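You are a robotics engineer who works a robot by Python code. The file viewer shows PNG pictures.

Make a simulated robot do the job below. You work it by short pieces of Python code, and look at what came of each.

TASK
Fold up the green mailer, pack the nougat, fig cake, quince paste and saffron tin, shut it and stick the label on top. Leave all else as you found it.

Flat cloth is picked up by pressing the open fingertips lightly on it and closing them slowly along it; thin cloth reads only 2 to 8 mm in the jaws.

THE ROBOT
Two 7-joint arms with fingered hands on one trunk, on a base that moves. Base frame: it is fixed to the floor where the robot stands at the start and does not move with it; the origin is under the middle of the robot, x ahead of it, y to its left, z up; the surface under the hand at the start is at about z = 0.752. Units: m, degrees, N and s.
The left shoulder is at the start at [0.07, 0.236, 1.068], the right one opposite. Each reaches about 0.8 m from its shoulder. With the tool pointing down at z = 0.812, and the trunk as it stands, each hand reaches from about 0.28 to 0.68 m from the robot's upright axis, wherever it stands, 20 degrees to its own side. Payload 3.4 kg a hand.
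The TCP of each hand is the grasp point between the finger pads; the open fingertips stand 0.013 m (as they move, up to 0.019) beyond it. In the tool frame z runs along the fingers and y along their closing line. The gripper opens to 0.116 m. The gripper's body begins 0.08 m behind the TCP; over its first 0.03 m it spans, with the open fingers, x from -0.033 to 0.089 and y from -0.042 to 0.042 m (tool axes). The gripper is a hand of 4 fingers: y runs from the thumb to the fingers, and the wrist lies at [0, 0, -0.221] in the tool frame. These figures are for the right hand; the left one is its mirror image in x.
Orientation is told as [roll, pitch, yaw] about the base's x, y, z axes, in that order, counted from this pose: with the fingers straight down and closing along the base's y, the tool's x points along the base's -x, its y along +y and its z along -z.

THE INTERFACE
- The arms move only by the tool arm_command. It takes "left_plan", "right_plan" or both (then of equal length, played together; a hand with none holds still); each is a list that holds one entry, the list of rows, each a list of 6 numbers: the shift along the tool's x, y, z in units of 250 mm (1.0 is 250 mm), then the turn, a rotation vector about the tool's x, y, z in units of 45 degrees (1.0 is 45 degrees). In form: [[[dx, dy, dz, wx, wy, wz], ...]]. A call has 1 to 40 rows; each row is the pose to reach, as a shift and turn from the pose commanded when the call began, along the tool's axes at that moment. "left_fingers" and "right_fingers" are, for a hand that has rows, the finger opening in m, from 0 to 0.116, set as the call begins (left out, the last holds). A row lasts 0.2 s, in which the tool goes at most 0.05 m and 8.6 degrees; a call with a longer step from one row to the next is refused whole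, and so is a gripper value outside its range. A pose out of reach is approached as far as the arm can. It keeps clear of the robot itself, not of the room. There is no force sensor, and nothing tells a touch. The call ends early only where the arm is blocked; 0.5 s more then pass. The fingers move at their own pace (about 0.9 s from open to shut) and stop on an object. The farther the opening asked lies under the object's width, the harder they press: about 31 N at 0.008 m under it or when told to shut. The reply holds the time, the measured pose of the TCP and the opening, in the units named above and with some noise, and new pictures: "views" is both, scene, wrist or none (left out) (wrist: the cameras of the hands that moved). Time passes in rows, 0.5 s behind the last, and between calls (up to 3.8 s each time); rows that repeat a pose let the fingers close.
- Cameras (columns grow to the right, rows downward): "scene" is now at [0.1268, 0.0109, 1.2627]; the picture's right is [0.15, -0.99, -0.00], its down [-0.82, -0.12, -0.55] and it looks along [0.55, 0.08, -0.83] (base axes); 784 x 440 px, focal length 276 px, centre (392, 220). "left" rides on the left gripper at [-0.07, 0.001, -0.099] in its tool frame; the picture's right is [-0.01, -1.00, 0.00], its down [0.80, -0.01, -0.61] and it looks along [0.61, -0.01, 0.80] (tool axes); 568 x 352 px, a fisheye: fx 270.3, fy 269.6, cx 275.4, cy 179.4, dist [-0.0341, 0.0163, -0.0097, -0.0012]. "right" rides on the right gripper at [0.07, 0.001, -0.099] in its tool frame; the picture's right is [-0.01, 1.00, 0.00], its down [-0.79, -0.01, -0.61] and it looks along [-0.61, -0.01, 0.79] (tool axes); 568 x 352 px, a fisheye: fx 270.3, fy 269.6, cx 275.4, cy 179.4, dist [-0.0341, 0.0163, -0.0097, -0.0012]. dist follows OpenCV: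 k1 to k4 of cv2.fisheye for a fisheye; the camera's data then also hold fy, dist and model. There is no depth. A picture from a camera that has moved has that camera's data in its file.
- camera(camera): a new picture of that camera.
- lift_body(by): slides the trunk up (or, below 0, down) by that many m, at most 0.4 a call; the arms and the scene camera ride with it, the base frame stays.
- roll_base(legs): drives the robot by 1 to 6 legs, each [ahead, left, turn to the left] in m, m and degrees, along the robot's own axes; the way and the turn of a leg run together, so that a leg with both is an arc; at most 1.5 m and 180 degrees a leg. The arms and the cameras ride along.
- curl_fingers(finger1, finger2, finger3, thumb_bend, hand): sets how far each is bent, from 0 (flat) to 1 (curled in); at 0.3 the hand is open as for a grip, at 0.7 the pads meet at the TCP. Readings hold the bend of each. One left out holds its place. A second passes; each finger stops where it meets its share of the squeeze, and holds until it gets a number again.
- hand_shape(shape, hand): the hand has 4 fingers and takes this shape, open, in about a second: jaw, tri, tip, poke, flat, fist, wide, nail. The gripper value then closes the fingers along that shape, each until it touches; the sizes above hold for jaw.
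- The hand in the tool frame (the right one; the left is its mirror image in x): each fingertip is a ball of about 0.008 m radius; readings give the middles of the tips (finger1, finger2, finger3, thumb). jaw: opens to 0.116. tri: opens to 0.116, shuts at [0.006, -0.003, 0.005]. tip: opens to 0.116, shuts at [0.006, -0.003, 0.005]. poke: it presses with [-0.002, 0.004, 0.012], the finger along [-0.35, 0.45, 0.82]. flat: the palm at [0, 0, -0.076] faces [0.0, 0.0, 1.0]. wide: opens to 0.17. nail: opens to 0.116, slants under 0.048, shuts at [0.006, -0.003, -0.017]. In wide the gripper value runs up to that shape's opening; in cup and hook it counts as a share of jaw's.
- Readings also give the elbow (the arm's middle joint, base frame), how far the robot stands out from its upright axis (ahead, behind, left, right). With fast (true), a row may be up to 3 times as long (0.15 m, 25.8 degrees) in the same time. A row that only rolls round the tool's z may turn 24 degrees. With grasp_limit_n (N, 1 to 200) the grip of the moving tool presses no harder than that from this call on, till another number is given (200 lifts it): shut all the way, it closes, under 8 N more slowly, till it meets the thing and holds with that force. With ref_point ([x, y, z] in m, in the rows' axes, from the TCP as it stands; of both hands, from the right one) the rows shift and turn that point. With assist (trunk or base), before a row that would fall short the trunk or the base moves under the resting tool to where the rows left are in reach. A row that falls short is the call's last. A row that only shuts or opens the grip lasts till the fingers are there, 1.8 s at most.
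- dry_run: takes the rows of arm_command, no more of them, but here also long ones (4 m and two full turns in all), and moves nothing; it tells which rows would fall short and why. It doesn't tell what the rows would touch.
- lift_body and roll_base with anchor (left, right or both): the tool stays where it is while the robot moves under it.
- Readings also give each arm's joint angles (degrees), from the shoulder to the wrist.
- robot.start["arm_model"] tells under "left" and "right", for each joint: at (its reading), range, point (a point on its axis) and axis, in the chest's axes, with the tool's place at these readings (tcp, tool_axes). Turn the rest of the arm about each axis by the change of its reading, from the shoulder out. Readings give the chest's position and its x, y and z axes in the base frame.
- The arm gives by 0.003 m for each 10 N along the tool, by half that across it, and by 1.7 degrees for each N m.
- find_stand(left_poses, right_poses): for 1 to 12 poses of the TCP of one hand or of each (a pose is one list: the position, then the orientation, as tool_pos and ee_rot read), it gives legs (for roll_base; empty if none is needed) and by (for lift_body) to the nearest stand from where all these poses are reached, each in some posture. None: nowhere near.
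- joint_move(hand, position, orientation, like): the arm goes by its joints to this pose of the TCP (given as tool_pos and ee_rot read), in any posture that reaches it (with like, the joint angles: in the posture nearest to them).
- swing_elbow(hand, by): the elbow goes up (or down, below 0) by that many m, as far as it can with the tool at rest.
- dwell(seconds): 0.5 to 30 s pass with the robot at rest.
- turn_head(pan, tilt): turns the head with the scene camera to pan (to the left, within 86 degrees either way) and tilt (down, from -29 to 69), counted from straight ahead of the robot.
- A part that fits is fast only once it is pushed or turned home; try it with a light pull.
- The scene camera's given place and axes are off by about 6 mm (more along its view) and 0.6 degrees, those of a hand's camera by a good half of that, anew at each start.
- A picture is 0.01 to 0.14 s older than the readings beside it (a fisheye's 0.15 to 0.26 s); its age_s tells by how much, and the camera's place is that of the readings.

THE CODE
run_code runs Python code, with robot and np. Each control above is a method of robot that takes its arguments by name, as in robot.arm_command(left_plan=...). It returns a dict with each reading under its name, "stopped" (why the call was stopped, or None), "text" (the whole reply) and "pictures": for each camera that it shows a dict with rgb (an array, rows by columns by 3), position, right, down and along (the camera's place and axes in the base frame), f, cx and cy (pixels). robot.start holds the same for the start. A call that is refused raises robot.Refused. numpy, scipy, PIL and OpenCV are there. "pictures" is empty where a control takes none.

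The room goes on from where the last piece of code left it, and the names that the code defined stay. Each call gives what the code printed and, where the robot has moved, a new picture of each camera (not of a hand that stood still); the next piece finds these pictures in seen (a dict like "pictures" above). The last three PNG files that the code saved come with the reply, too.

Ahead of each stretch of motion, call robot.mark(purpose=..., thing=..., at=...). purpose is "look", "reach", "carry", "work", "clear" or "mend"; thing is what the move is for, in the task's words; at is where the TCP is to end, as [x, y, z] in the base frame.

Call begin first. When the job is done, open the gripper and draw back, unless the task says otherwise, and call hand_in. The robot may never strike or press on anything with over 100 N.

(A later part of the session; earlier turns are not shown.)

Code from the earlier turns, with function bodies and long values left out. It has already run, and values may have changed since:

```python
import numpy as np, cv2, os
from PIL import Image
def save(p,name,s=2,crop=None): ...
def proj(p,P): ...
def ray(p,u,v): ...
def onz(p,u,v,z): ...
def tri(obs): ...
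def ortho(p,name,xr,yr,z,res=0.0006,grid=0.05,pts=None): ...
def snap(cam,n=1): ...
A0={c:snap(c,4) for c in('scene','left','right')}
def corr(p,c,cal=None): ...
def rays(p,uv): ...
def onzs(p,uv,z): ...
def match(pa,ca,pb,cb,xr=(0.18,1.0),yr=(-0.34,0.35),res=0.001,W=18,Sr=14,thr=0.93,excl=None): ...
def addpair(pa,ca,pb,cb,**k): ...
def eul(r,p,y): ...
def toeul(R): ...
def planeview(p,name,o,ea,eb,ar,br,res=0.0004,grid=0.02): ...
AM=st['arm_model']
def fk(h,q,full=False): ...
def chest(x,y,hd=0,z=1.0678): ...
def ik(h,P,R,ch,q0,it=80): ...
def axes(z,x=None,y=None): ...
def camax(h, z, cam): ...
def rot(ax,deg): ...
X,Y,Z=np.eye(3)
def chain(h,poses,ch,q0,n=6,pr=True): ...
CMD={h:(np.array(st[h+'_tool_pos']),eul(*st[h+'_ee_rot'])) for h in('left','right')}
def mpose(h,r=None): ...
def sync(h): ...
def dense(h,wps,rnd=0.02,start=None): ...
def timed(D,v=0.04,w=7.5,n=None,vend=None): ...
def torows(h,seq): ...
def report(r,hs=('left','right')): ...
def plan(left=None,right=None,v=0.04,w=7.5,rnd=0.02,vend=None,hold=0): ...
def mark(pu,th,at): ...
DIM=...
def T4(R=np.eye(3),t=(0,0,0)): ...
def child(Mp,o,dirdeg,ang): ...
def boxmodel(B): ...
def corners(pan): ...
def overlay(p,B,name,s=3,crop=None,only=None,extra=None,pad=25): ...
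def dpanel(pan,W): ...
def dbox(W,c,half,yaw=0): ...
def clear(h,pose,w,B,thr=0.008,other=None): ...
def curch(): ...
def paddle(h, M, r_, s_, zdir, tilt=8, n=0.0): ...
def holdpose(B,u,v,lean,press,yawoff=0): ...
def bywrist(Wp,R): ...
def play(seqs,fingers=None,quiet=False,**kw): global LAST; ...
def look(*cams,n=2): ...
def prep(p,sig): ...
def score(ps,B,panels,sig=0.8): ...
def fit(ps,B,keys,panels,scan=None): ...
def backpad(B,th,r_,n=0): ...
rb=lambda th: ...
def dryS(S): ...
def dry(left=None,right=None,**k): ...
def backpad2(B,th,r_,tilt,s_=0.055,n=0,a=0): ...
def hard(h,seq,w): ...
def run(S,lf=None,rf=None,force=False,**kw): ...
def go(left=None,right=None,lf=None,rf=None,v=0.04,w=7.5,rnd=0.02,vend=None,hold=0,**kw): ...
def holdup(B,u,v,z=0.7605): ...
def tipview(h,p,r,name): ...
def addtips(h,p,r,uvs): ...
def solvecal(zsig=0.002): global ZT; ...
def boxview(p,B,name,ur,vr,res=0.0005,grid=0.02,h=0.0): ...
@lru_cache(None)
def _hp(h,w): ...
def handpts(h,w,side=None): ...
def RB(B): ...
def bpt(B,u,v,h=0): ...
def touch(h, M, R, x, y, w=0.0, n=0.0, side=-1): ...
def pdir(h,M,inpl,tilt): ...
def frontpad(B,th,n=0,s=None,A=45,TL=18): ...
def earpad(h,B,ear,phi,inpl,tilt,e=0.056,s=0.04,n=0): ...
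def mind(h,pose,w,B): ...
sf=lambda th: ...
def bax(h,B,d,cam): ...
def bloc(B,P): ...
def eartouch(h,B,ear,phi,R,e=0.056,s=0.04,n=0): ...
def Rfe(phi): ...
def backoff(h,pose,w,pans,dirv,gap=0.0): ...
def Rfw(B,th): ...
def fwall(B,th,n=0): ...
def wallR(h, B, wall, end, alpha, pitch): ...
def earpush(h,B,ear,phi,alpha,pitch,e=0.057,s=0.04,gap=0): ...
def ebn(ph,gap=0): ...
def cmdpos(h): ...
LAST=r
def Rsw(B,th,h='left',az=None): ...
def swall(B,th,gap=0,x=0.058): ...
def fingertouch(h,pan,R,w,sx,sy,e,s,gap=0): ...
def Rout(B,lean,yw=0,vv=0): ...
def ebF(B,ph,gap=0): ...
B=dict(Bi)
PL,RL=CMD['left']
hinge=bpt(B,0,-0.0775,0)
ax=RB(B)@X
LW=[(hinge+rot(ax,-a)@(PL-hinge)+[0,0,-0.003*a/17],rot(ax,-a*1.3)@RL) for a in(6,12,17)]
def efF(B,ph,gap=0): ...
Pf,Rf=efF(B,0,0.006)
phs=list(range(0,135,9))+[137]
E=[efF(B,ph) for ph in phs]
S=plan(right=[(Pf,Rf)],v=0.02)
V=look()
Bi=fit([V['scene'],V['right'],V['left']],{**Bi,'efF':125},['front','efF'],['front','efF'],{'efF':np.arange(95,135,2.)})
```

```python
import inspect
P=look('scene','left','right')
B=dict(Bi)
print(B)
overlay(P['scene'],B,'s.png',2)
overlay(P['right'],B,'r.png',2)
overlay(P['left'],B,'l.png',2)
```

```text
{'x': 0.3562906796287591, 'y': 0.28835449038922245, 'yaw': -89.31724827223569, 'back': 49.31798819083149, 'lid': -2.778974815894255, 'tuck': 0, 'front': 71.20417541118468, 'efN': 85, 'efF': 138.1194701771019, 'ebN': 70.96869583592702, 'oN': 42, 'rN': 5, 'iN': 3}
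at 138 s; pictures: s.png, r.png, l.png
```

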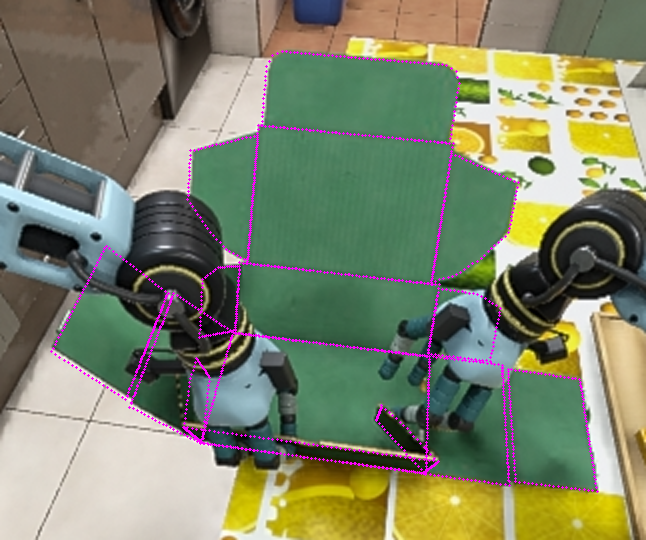

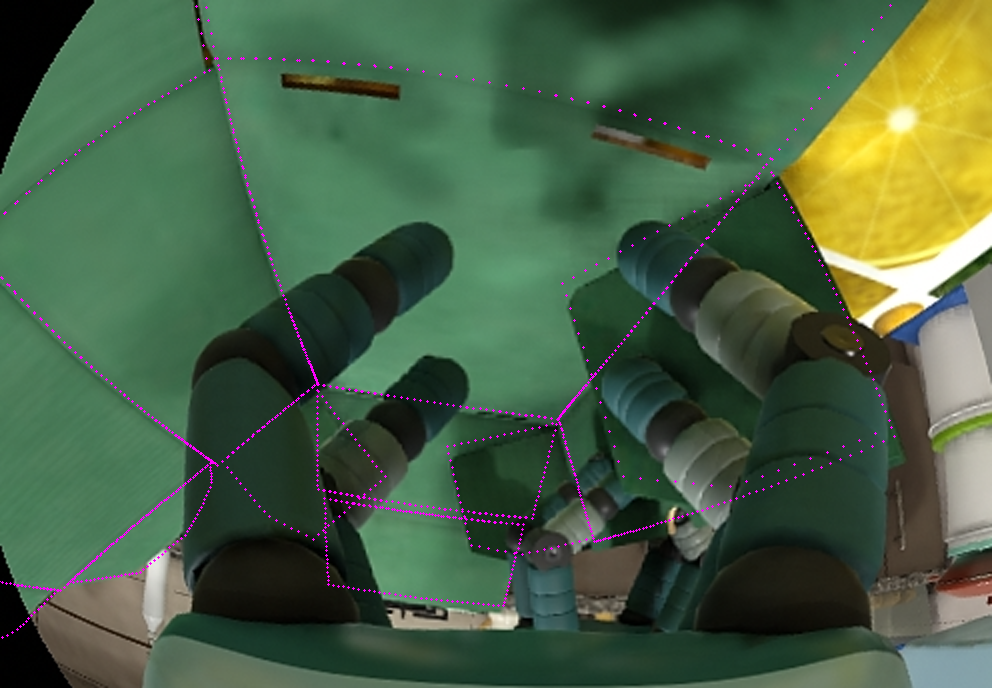

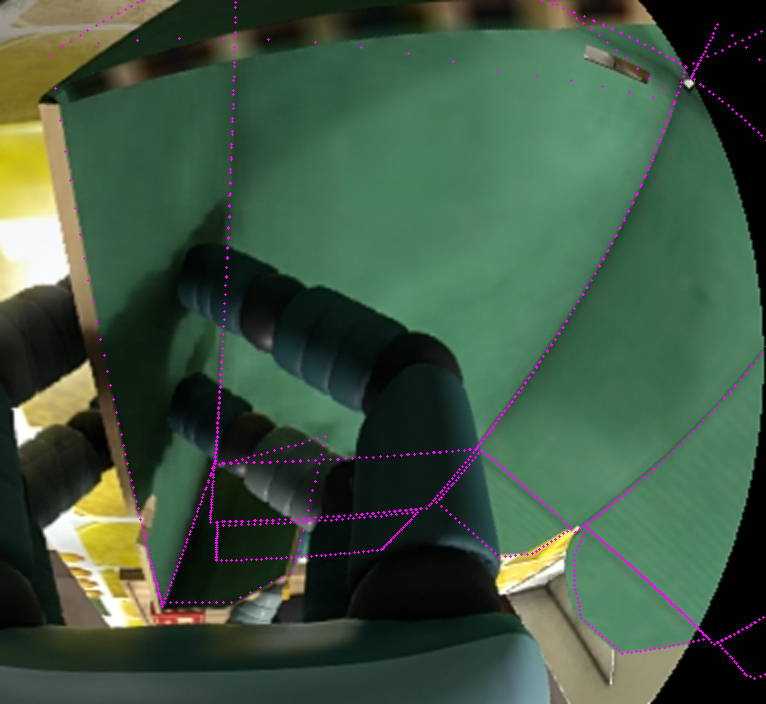

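```python
B.update(efF=70,efN=80,ebN=70,ebF=0)
Lh=('left',CMD['left'],0.0)
print('now',bloc(B,CMD['right'][0]))
for ph,gap in((0,0.008),(0,0),(20,0),(40,0),(60,0),(80,0),(100,0),(120,0),(135,0)):
    p=ebF(B,ph,gap);print(ph,gap,np.round(bloc(B,p[0]),4),np.round(toeul(p[1])),clear('right',p,0.035,{**B,'ebF':ph},0.01,Lh))
```

```text
now [ 0.09261715 -0.01866404  0.05122145]
0 0.008 [0.195  0.1039 0.028 ] [  9. -35.  91.] ['table:tip 3', 'ebF:mid 8', 'oF:tip 10', 'rF:tip 9', 'iF:tip 9']
0 0 [0.195  0.0978 0.0333] [  9. -35.  91.] ['table:tip 8', 'ebF:mid -0']
20 0 [0.1922 0.0782 0.0426] [  7. -36.  88.] ['ebF:tip -0']
40 0 [0.1827 0.0605 0.0504] [  6. -36.  86.] ['ebF:tip 0']
60 0 [0.1687 0.0451 0.0563] [  5. -36.  84.] ['ebF:tip 0']
80 0 [0.1502 0.0357 0.061 ] [  3. -36.  81.] ['ebF:tip -0']
100 0 [0.1292 0.0312 0.0615] [  2. -36.  79.] ['efF:mid 7', 'ebF:tip 0']
120 0 [0.1082 0.0321 0.0575] [  1. -36.  77.] ['efF:prox -0', 'ebF:tip 0']
135 0 [0.0942 0.0364 0.0522] [ -0. -36.  76.] ['ebF:tip 0']
@lru_cache(None)
at 138 s; pictures: none, as the robot has not moved
```

```python
def pathclear(h,S,w,Bf,thr=0.004,other=None):
    for i,p in enumerate(S[h]):
        c=clear(h,p,w,Bf(i) if callable(Bf) else Bf,thr,other)
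        if c: print(i,np.round(bloc(B,p[0]),3),c)
R0_=ebF(B,0)[1]
app=[(bpt(B,0.135,-0.006,0.058),Rout(B,31,10,0)),(bpt(B,0.19,0.02,0.056),R0_),(bpt(B,0.226,0.07,0.04),R0_),(bpt(B,0.222,0.101,0.032),R0_),(bpt(B,0.196,0.101,0.031),R0_)]
arc=[ebF(B,ph) for ph in(10,25,40,55,70,85,100,112,125,137)]
S=plan(right=app,v=0.035,rnd=0.012)
pathclear('right',S,0.035,B,0.005,Lh)
S=plan(right=app+arc,v=0.03,rnd=0.010,vend=(0.02,0.012))
print(dryS(S),hard('right',S['right'],0.035))
```

```text
0 [ 0.106 -0.015  0.053] ['efF:mid -10']
1 [ 0.136 -0.005  0.057] ['efF:mid -9']
2 [0.167 0.009 0.057] ['efF:tip 5']
6 [0.208 0.101 0.031] ['ebF:tip 4']
7 [0.196 0.101 0.031] ['ebF:mid 4']
(True, '15 rows: every row is in reach') []
at 138 s; pictures: scene
```

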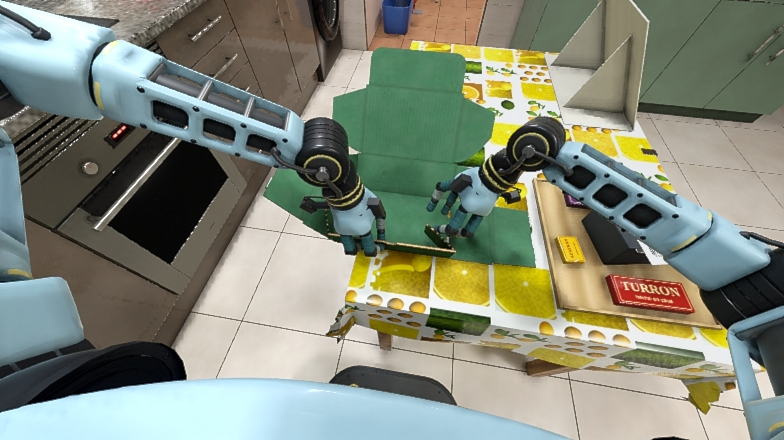

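```python
mark('reach','green mailer back right ear',app[-1][0])
go(right=app,v=0.035,rnd=0.012)
P=look('scene','right')
Bi=fit(list(P.values()),B,['x','y','yaw','back','lid','front','efF'],['base','back','lid','tuck','dN','dF','front','efF','ebF','oF','iF'],{'efF':(range(40,110,3),['efF'])})
overlay(P['scene'],Bi,'s.png',2);overlay(P['right'],Bi,'r.png',2)
```

```text
right at [0.461  0.0928 0.7857] [8.5, -35.6, 90.4] err mm [ 1.4 -0.8  1.2] deg 0.4 w 0.0354 q [66.9, 31.1, -64.4, 54.1, -77.1, 86.2, 14.4]
{'x': 0.3585, 'y': 0.2986, 'yaw': -84.0, 'back': 48.2, 'lid': -1.9, 'front': 63.2, 'efF': 81.0}
at 140 s; pictures: scene, right, s.png, r.png
```

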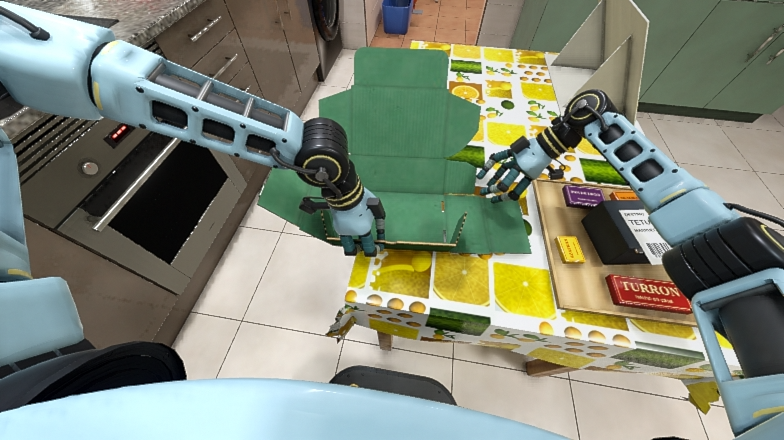

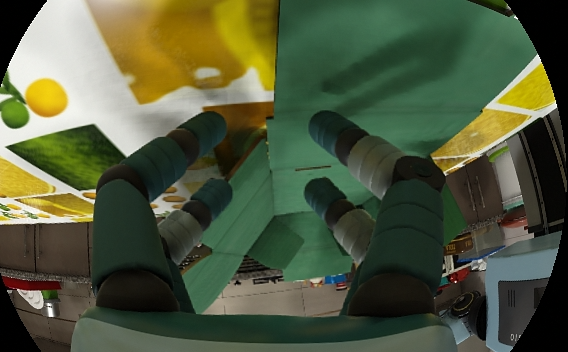

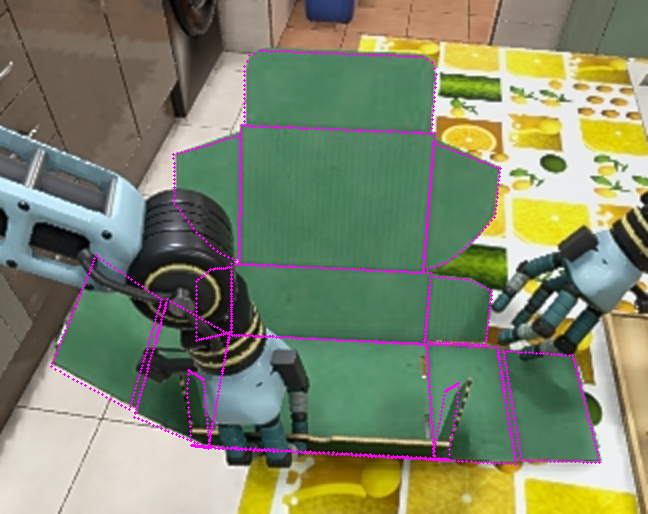

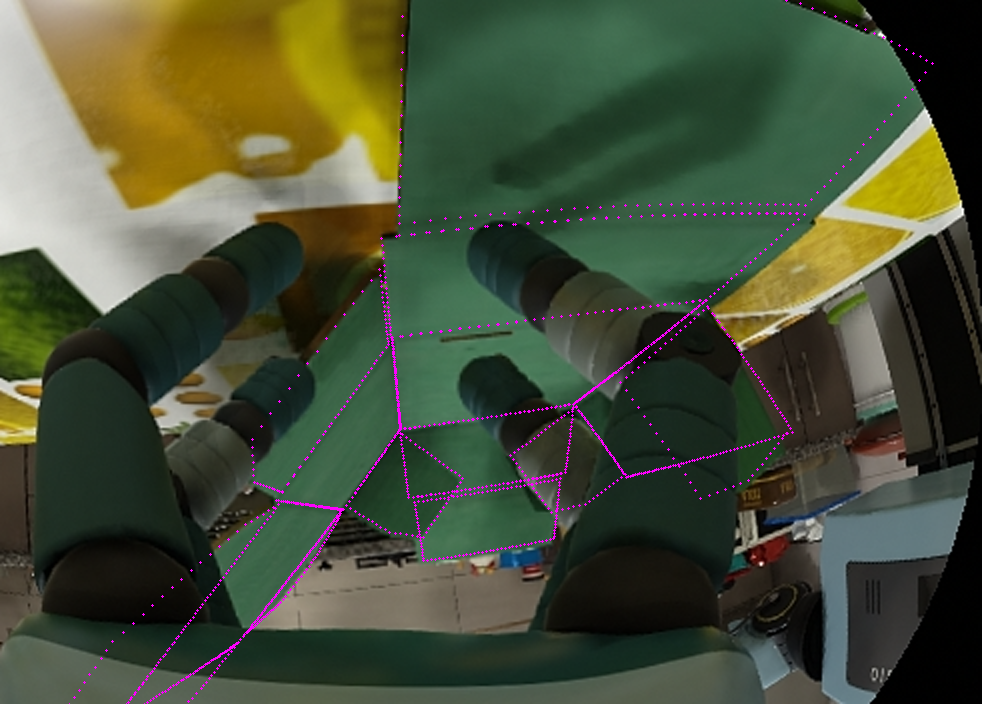

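```python
P=look('scene','right','left')
Bi=fit(list(P.values()),{**Bi,'front':70,'efF':72,'ebF':0},['x','y','yaw','back','lid','front','efF','ebF'],['base','back','lid','tuck','dN','dF','front','efF','ebF','oF','iF'])
print(clear('right',mpose('right'),0.035,Bi,0.02))
p,R=mpose('right');M=boxmodel(Bi)['ebF'][0]
for t in LAST['right_fingertips']:
    w=p+R@np.array(t);print(np.round(bloc(Bi,w),4),np.round(M[:3,:3].T@(w-M[:3,3]),4))
p,R=mpose('left');print(bloc(Bi,p),LAST['left_fingertips'])
overlay(P['scene'],Bi,'s.png',4,crop=(330,150,550,280));overlay(P['right'],Bi,'r.png',4,crop=(130,80,400,280));overlay(P['left'],Bi,'l.png',2)
```

```text
{'x': 0.3581, 'y': 0.2981, 'yaw': -84.0, 'back': 48.2, 'lid': -1.4, 'front': 71.2, 'efF': 72.5, 'ebF': -0.4}
['table:tip 7', 'ebF:tip 1', 'rF:tip 19', 'iF:tip 12']
[0.2277 0.0543 0.0205] [0.112  0.0005 0.031 ]
[0.1961 0.0554 0.0421] [0.0803 0.0174 0.0443]
[0.1969 0.1089 0.0354] [ 0.0814  0.048  -0.    ]
[0.2281 0.1049 0.0144] [ 0.1127  0.0297 -0.0108]
[-0.03740245 -0.08805451  0.0479    ] [[-0.0191, 0.0101, 0.0002], [0.019, 0.0086, 0.0013], [0.0195, -0.0023, 0.0003], [-0.0198, -0.0032, 0.0002]]
at 140 s; pictures: s.png, r.png, l.png
```

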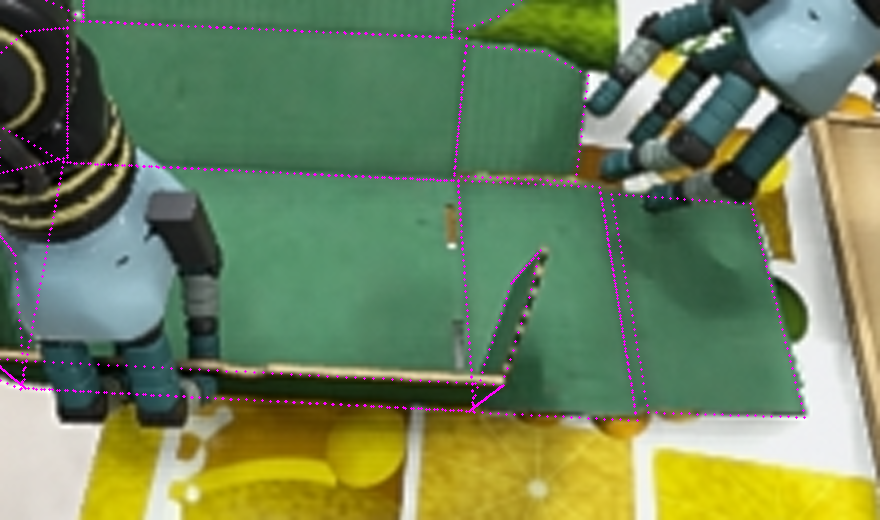

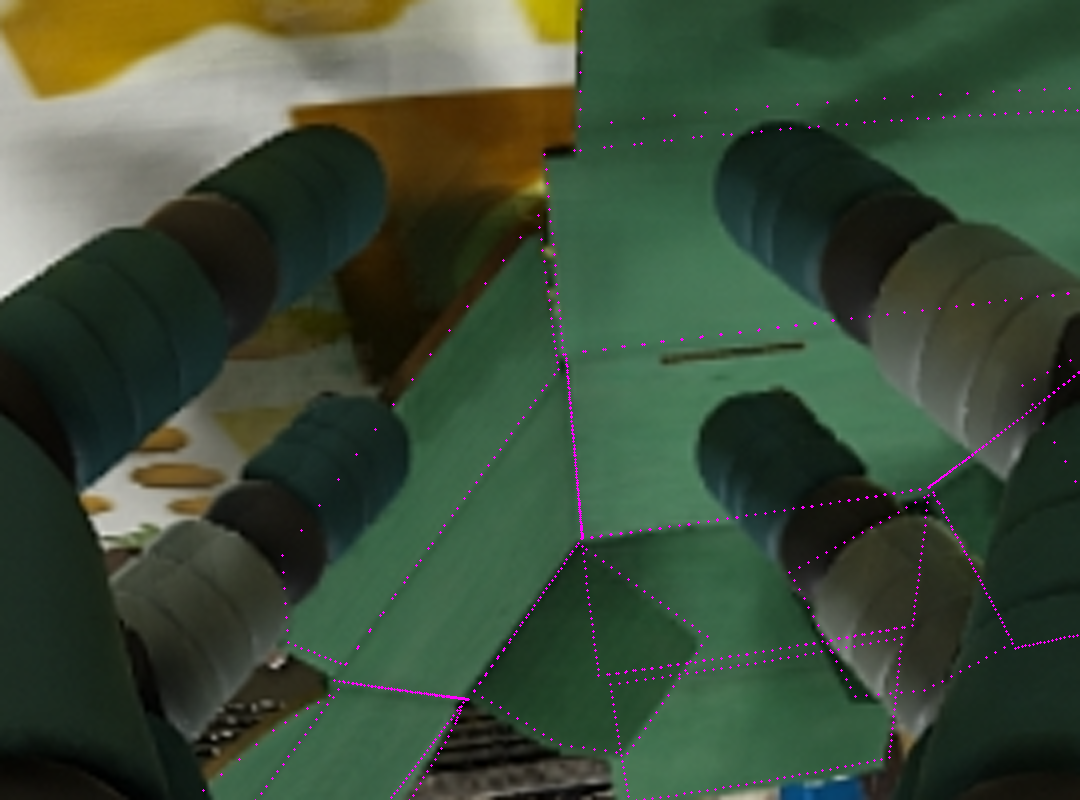

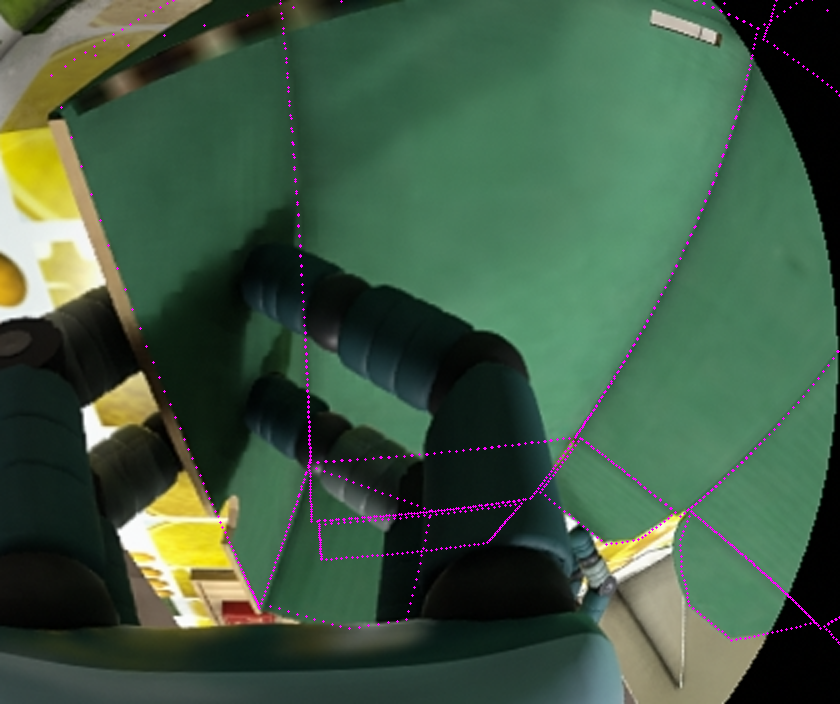

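```python
B={**Bi,'efN':80,'ebN':70}
p0=bloc(B,CMD['right'][0]);print(p0)
R0_=ebF(B,0)[1]
app=[(bpt(B,p0[0]+0.016,p0[1]+0.005,0.032),R0_),(bpt(B,p0[0]+0.014,0.103,0.031),R0_),(bpt(B,0.196,0.102,0.031),R0_)]
S=plan(right=app,v=0.025,rnd=0.006)
pathclear('right',S,0.035,B,0.005,Lh)
mark('mend','green mailer back right ear',app[-1][0])
run(S)
P=look('scene','right')
Bi=fit(list(P.values()),B,['x','y','yaw','back','lid','ebF'],['base','back','lid','tuck','dN','dF','front','efF','ebF','oF','iF'])
print(clear('right',mpose('right'),0.035,Bi,0.02))
overlay(P['scene'],Bi,'s.png',4,crop=(330,150,550,280));overlay(P['right'],Bi,'r.png',4,crop=(130,80,400,280))
```

```text
[0.21407231 0.07939581 0.031     ]
3 [0.202 0.102 0.031] ['ebF:tip 3']
4 [0.196 0.102 0.031] ['ebF:mid 3']
right at [0.4818 0.1164 0.7855] [8.7, -35.2, 96.1] err mm [1.6 2.5 1. ] deg 0.3 w 0.0351 q [72.8, 17.2, -66.3, 32.0, -78.3, 91.1, 2.5]
{'x': 0.358, 'y': 0.3025, 'yaw': -89.7, 'back': 46.8, 'lid': -1.7, 'ebF': 5.8}
['table:tip 7', 'ebF:tip 1', 'dF:prox 14']
at 142 s; pictures: scene, right, s.png, r.png
```

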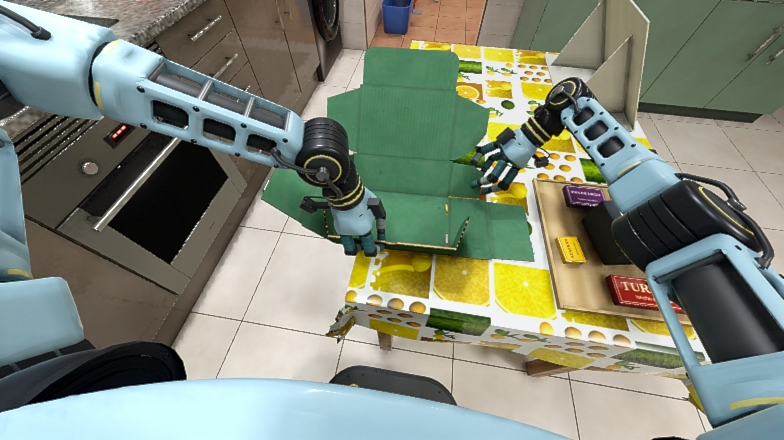

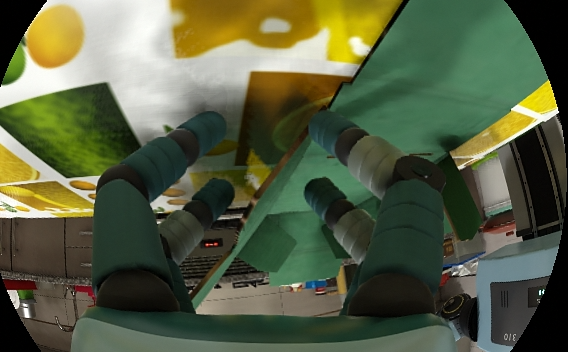

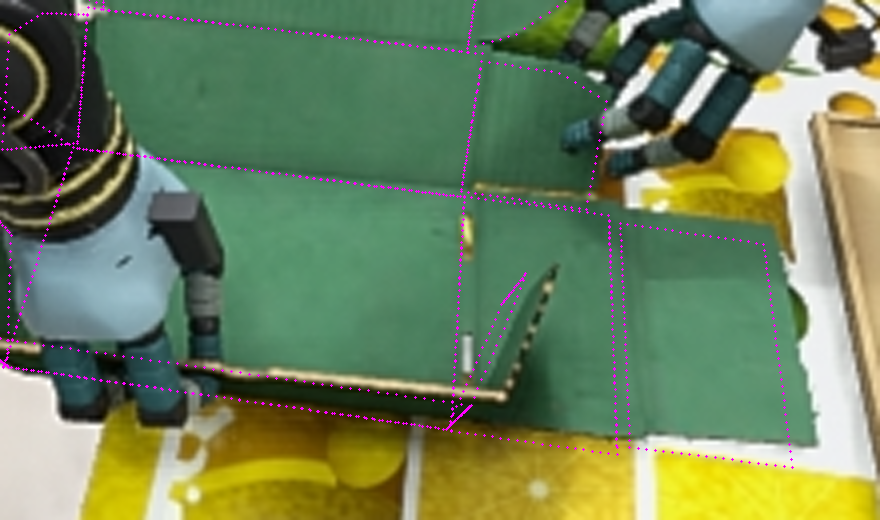

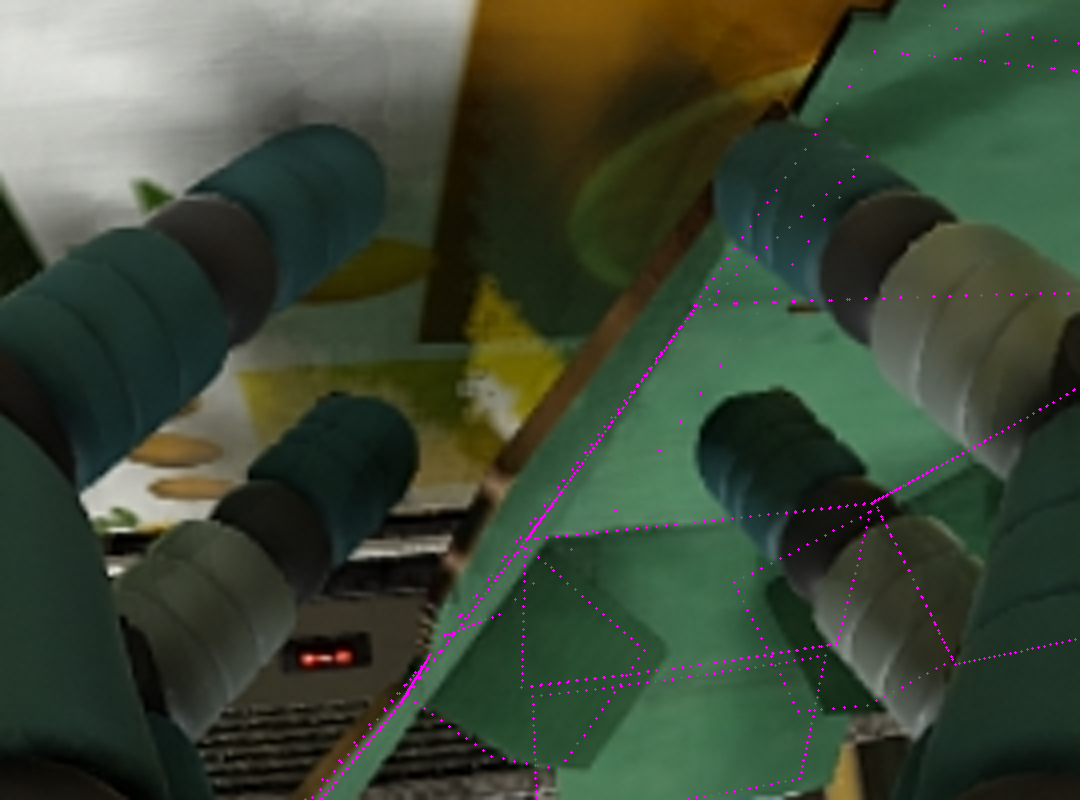

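```python
def mfit(ps,B,keys,panels,starts):
    best=None
    import io,contextlib
    for s in starts:
        with contextlib.redirect_stdout(io.StringIO()):
            b=fit(ps,{**B,**s},keys,panels)
        sc=score(ps,b,panels,1.0)
        if best is None or sc>best[0]: best=(sc,b)
    print(round(best[0],1),{k:round(best[1][k],4 if k in('x','y','z') else 1) for k in keys});return best[1]
Bi=mfit(list(P.values()),{**B,'ebF':0},['x','y','yaw','back','lid','front','efF'],['base','back','lid','tuck','dN','dF','front','efF','ebF','oF','iF'],[dict(x=0.357,y=0.293,yaw=-87),dict(x=0.3565,y=0.29,yaw=-88.5),dict(x=0.3575,y=0.295,yaw=-86)])
print(clear('right',mpose('right'),0.035,Bi,0.02))
overlay(P['scene'],Bi,'s.png',4,crop=(330,150,550,280));overlay(P['right'],Bi,'r.png',2)
for ph in (0,10,25,40,70,100,137):
    p=ebF(Bi,ph);print(ph,np.round(bloc(Bi,p[0]),4))
print(bloc(Bi,CMD['right'][0]))
```

```text
939.0 {'x': 0.3561, 'y': 0.2911, 'yaw': -88.3, 'back': 50.2, 'lid': -2.8, 'front': 71.0, 'efF': 75.1}
['table:tip 7', 'ebF:tip -1', 'dF:prox 11', 'oF:tip 19']
0 [0.195  0.0971 0.034 ]
10 [0.1945 0.0871 0.0387]
25 [0.1904 0.0728 0.0451]
40 [0.1827 0.0597 0.0505]
70 [0.1599 0.0388 0.059 ]
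100 [0.1292 0.0302 0.0612]
137 [0.0926 0.0364 0.0513]
[0.1808868  0.11864637 0.031     ]
at 142 s; pictures: s.png, r.png
```

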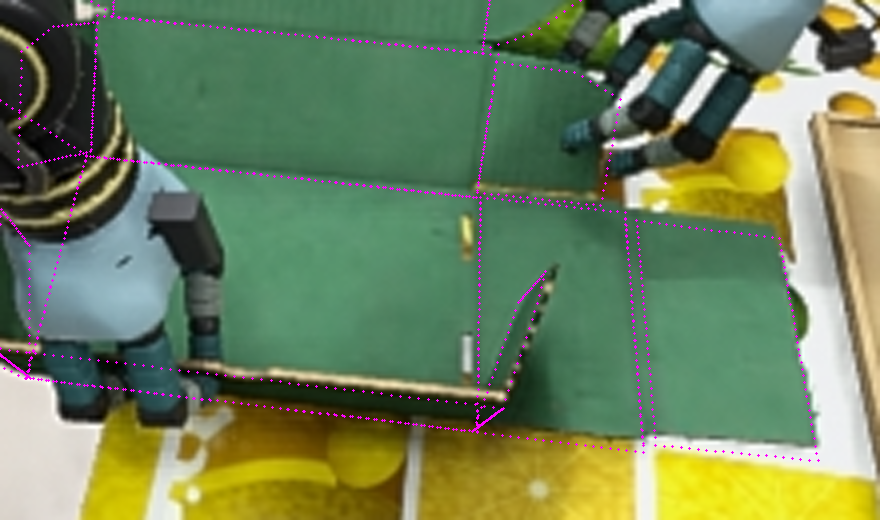

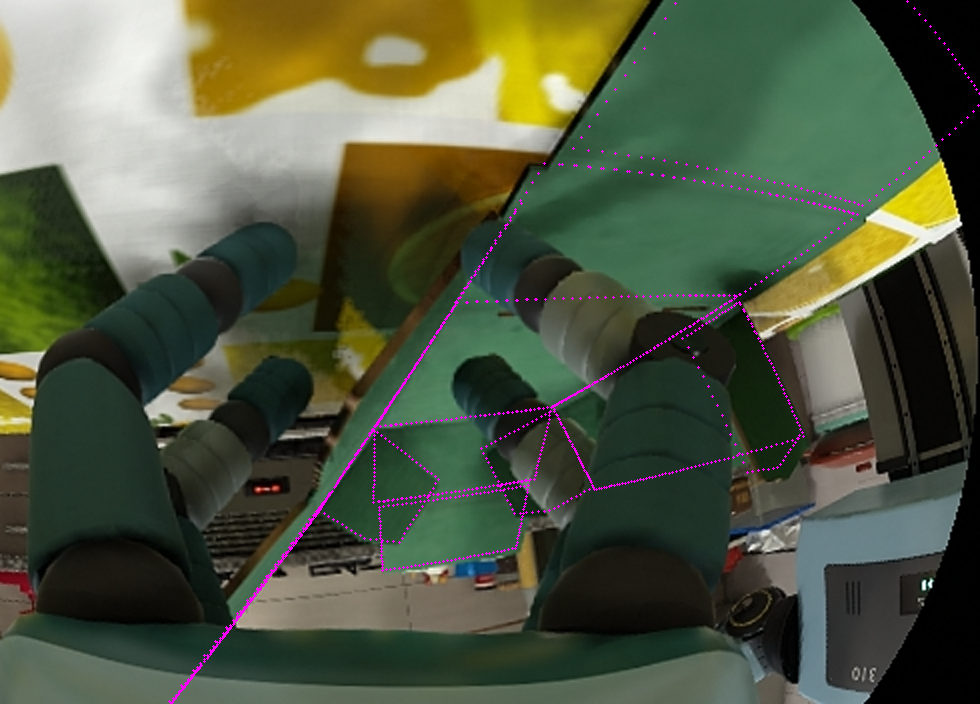

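```python
B={**Bi,'yaw':-87.8,'y':0.2915,'efN':80,'ebN':70,'ebF':0}
def yawed(B,dy,piv=(-0.037,-0.088)):
    p=bpt(B,*piv);b={**B,'yaw':B['yaw']+dy};q=bpt(b,*piv);b['x']+=p[0]-q[0];b['y']+=p[1]-q[1];return b
def ebF2(B,ph):
    b=yawed(B,np.interp(ph,[0,40,90,135],[0,-1.5,0,2.5]));b['back']=np.interp(ph,[0,40,100,135],[50,55,53,50])
    return fingertouch('right',boxmodel({**b,'ebF':ph})['ebF'],Rout(b,36,np.interp(ph,[0,130],[5,-12]),np.interp(ph,[0,130],[-0.1,0.0])),0.035,-1,-1,np.interp(ph,[0,40,100],[0.052,0.053,0.052]),np.interp(ph,[0,60,130],[0.056,0.044,0.038]),0)
arc=[ebF2(B,ph) for ph in(5,20,35,50,65,80,95,110,124,137)]
for p in arc: print(np.round(bloc(B,p[0]),4),clear('right',p,0.035,{**B,'ebF':180},0.004,Lh))
mark('work','green mailer back right ear',arc[-1][0])
go(right=arc,v=0.025,rnd=0.008,vend=(0.02,0.012))
P=look('scene','right')
Bi=mfit(list(P.values()),{**B,'ebF':130},['x','y','yaw','back','lid','front','ebF'],['base','back','lid','tuck','dN','dF','front','ebF','oF','iF'],[dict(x=0.357,y=0.293,yaw=-87),dict(x=0.3565,y=0.29,yaw=-88.5,back=55),dict(x=0.358,y=0.297,yaw=-85)])
overlay(P['scene'],Bi,'s.png',4,crop=(330,150,550,280));overlay(P['right'],Bi,'r.png',2)
```

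```text
[0.1892 0.0903 0.0349] []
[0.1899 0.0732 0.042 ] []
[0.1865 0.0562 0.0479] []
[0.1777 0.0445 0.052 ] []
[0.1653 0.0373 0.0552] []
[0.151  0.033  0.0577] []
[0.1354 0.0318 0.0582] []
[0.1188 0.0343 0.0568] []
[0.1038 0.039  0.0537] ['efF:prox 2']
[0.0914 0.045  0.0496] []
right at [0.4049 0.2031 0.8029] [-0.2, -36.0, 82.7] err mm [ 0.3  1.2 -0.2] deg 0.2 w 0.0351 q [60.8, 39.1, -67.2, 94.5, -91.8, 64.6, 53.8]
776.9 {'x': 0.3574, 'y': 0.292, 'yaw': -88.0, 'back': 50.1, 'lid': -0.8, 'front': 71.2, 'ebF': 131.0}
at 145 s; pictures: scene, right, s.png, r.png
```

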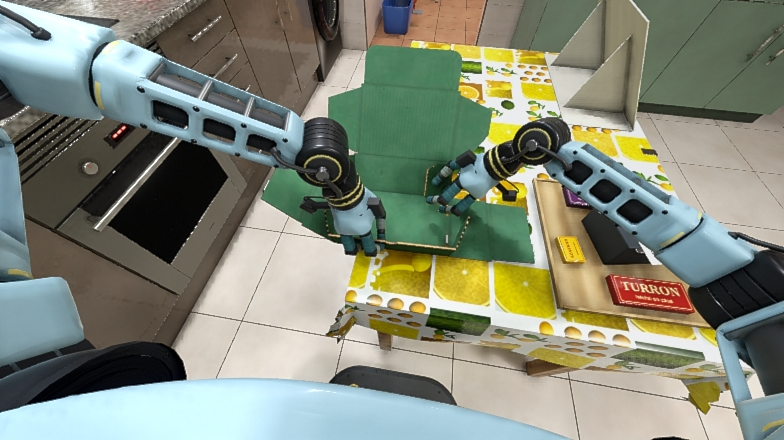

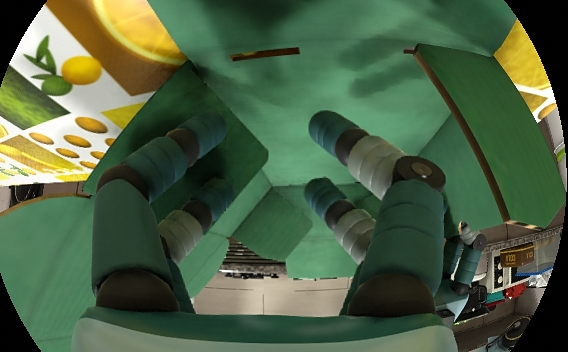

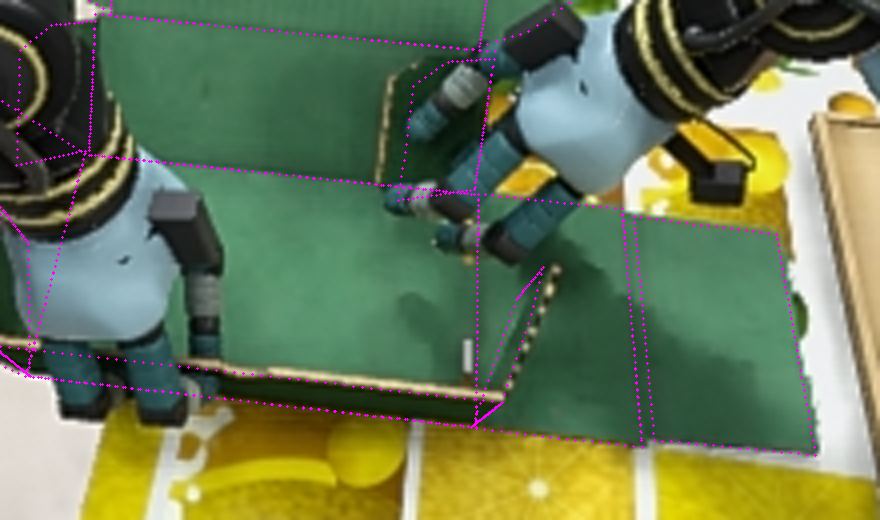

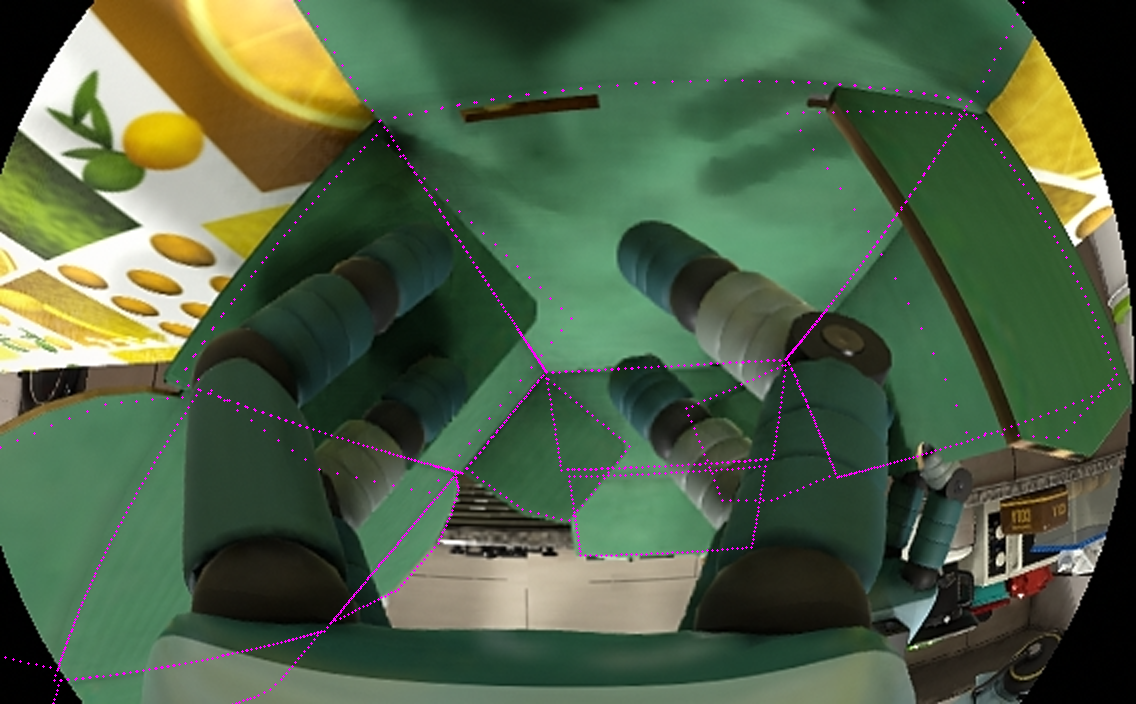

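```python
Bi=fit(list(P.values()),Bi,['ebF'],['ebF'],{'ebF':(range(120,160,2),['ebF'])})
B={**Bi,'ebF':75,'efF':70}
print(AM['right']['range'],AM['left']['range'])
def Rj(B,p,az=0,h='right',cam=(0,-1,0)):
    p=np.radians(p);a=np.radians(az);sg=-1 if h=='right' else 1
    return bax(h,B,[sg*np.cos(p)*np.cos(a),np.cos(p)*np.sin(a),-np.sin(p)],cam)
def outerpair(h,R,w,pt,n):
    # put the middle of the pair of tips that lies farthest along n at pt
    ts=[R@np.array([0,sy*(w/2+0.008),0.005]) for sy in(1,-1)];t=max(ts,key=lambda t:t@n);return pt-t,R
def fwall(B,th,p,az,rho=0.14,w=0.06,v=0.0):
    t=np.radians(th);d=np.array([np.cos(t),0,np.sin(t)]);n=np.array([np.sin(t),0,-np.cos(t)])
    q=np.array([DIM['a'],v,0])+rho*d+0.010*n
    return outerpair('right',Rj(B,p,az),w,bpt(B,*q),RB(B)@n)
ch=curch();q0=LAST['right_joint angles']
for az in(0,15,30):
    print('az',az)
    poses=[(bpt(B,0.17,0.02,0.09),Rout(B,36,-20)),(bpt(B,0.28,0.0,0.11),Rout(B,50,-60)),fwall(B,14,32,az,0.19),fwall(B,16,32,az,0.145),fwall(B,45,50,az),fwall(B,75,70,az*0.6),fwall(B,100,85,0),(bpt(B,0.125,0.03,0.05),Rj(B,90))]
    chain('right',poses,ch,q0)
```

```text
{'ebF': 144.0}
[[-66.0, 170.0], [-23.0, 147.0], [-147.0, 147.0], [2.0, 144.0], [-164.0, 164.0], [-115.0, 115.0], [-172.0, 172.0]] [[-66.0, 170.0], [-23.0, 147.0], [-147.0, 147.0], [2.0, 144.0], [-164.0, 164.0], [-115.0, 115.0], [-172.0, 172.0]]
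az 0
[0.383 0.123 0.843] [ 60.  57. -63. 109. -89.  64.  63.] err 0.000 0.0 elbow [ 0.12 -0.21  1.  ]
[0.367 0.012 0.863] [  48.   91.  -62.  134. -117.   31.  114.] err 0.000 0.0 elbow [-0.01 -0.27  1.07]
[0.368 0.003 0.825] [ 51.  66. -61.  83. -45.  75.  89.] err 0.000 0.0 elbow [ 0.08 -0.23  1.  ]
[0.366 0.048 0.819] [ 51.  64. -62.  88. -47.  69.  93.] err 0.000 0.0 elbow [ 0.09 -0.23  0.99]
[0.364 0.094 0.874] [ 68.  61. -68. 102. -67.  72. 123.] err 0.000 0.0 elbow [ 0.12 -0.22  1.02]
[0.362 0.162 0.904] [101.  43. -96. 102. -71.  74. 145.] err 0.000 0.0 elbow [ 0.18 -0.16  1.11]
[0.36  0.226 0.901] [ 114.   20. -109.   91.  -65.   75.  153.] err 0.000 0.0 elbow [ 0.21 -0.06  1.17]
[0.392 0.168 0.804] [  97.   24. -107.   87.  -83.   76.  149.] err 0.000 0.0 elbow [ 0.22 -0.08  1.09]
az 15
[0.383 0.123 0.843] [ 60.  57. -63. 109. -89.  64.  63.] err 0.000 0.0 elbow [ 0.12 -0.21  1.  ]
[0.367 0.012 0.863] [  48.   91.  -62.  134. -117.   31.  114.] err 0.000 0.0 elbow [-0.01 -0.27  1.07]
[0.367 0.004 0.824] [ 46.  77. -61.  97. -41.  55.  87.] err 0.000 0.0 elbow [ 0.04 -0.25  1.02]
[0.365 0.048 0.818] [ 46.  74. -63. 102. -46.  49.  93.] err 0.000 0.0 elbow [ 0.05 -0.25  1.01]
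[0.364 0.094 0.873] [ 66.  67. -67. 112. -74.  61. 129.] err 0.000 0.0 elbow [ 0.09 -0.23  1.03]
[0.362 0.162 0.904] [ 97.  45. -90. 105. -77.  74. 148.] err 0.000 0.0 elbow [ 0.18 -0.16  1.09]
[0.36  0.226 0.901] [ 114.   20. -109.   91.  -65.   75.  153.] err 0.000 0.0 elbow [ 0.21 -0.06  1.17]
[0.392 0.168 0.804] [  97.   24. -107.   87.  -83.   76.  149.] err 0.000 0.0 elbow [ 0.22 -0.08  1.09]
az 30
[0.383 0.123 0.843] [ 60.  57. -63. 109. -89.  64.  63.] err 0.000 0.0 elbow [ 0.12 -0.21  1.  ]
[0.367 0.012 0.863] [  48.   91.  -62.  134. -117.   31.  114.] err 0.000 0.0 elbow [-0.01 -0.27  1.07]
[0.365 0.006 0.823] [ 43.  85. -64. 110. -41.  35.  87.] err 0.000 0.0 elbow [ 0.01 -0.26  1.04]
[0.364 0.05  0.817] [ 45.  81. -66. 115. -52.  29.  99.] err 0.000 0.0 elbow [ 0.02 -0.26  1.03]
[0.363 0.096 0.872] [ 64.  71. -67. 121. -88.  54. 140.] err 0.000 0.0 elbow [ 0.08 -0.24  1.03]
[0.361 0.162 0.903] [ 89.  45. -82. 108. -84.  78. 152.] err 0.000 0.0 elbow [ 0.18 -0.16  1.07]
[0.36  0.226 0.901] [ 114.   20. -109.   91.  -65.   75.  153.] err 0.000 0.0 elbow [ 0.21 -0.06  1.17]
[0.392 0.168 0.804] [  97.   24. -107.   87.  -83.   76.  149.] err 0.000 0.0 elbow [ 0.22 -0.08  1.09]
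at 145 s; pictures: none, as the robot has not moved
```

```python
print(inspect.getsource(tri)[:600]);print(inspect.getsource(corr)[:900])
S0=corr(A0['scene'],'scene') if 'scene' in A0 else corr(A0,'scene')
print(S0['position'],S0['along'],P['scene']['position'],P['scene']['along'])
def crop(p,name,c,s=5,grid=10):
    im=np.ascontiguousarray(cv2.resize(p['rgb'][c[1]:c[3],c[0]:c[2]],None,fx=s,fy=s,interpolation=cv2.INTER_CUBIC))
    if grid:
        for x in range((c[0]//grid+1)*grid,c[2],grid):
            cv2.line(im,((x-c[0])*s,0),((x-c[0])*s,6),(255,0,0),1)
            if x%(2*grid)==0: cv2.putText(im,str(x),((x-c[0])*s-12,18),0,0.4,(255,0,0),1)
        for y in range((c[1]//grid+1)*grid,c[3],grid):
            cv2.line(im,(0,(y-c[1])*s),(6,(y-c[1])*s),(255,0,0),1)
            if y%(2*grid)==0: cv2.putText(im,str(y),(8,(y-c[1])*s+4),0,0.4,(255,0,0),1)
    Image.fromarray(im).save(name)
uv=proj(S0,np.array([[0.2,0,0.76],[0.55,0,0.76],[0.55,-0.32,0.8],[0.2,-0.32,0.76]]));print(uv)
crop(S0,'a.png',(int(uv[:,0].min())-5,int(uv[:,1].min())-5,int(uv[:,0].max())+5,int(uv[:,1].max())+5),5)
crop(P['scene'],'b.png',(520,170,720,330),5)
```

```text
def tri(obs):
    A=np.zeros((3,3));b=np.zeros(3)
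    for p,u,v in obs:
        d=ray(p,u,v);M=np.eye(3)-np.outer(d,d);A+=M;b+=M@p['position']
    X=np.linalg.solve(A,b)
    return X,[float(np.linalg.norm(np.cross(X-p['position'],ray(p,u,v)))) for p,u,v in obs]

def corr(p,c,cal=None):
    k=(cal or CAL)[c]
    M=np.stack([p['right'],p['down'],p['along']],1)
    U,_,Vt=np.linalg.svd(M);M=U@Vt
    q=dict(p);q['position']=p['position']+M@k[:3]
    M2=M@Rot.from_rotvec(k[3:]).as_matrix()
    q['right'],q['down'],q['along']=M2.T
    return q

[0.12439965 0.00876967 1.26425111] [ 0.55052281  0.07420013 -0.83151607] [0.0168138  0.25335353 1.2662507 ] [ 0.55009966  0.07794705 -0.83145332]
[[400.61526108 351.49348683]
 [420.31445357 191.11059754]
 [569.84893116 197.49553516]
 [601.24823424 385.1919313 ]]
at 145 s; pictures: a.png, b.png
```

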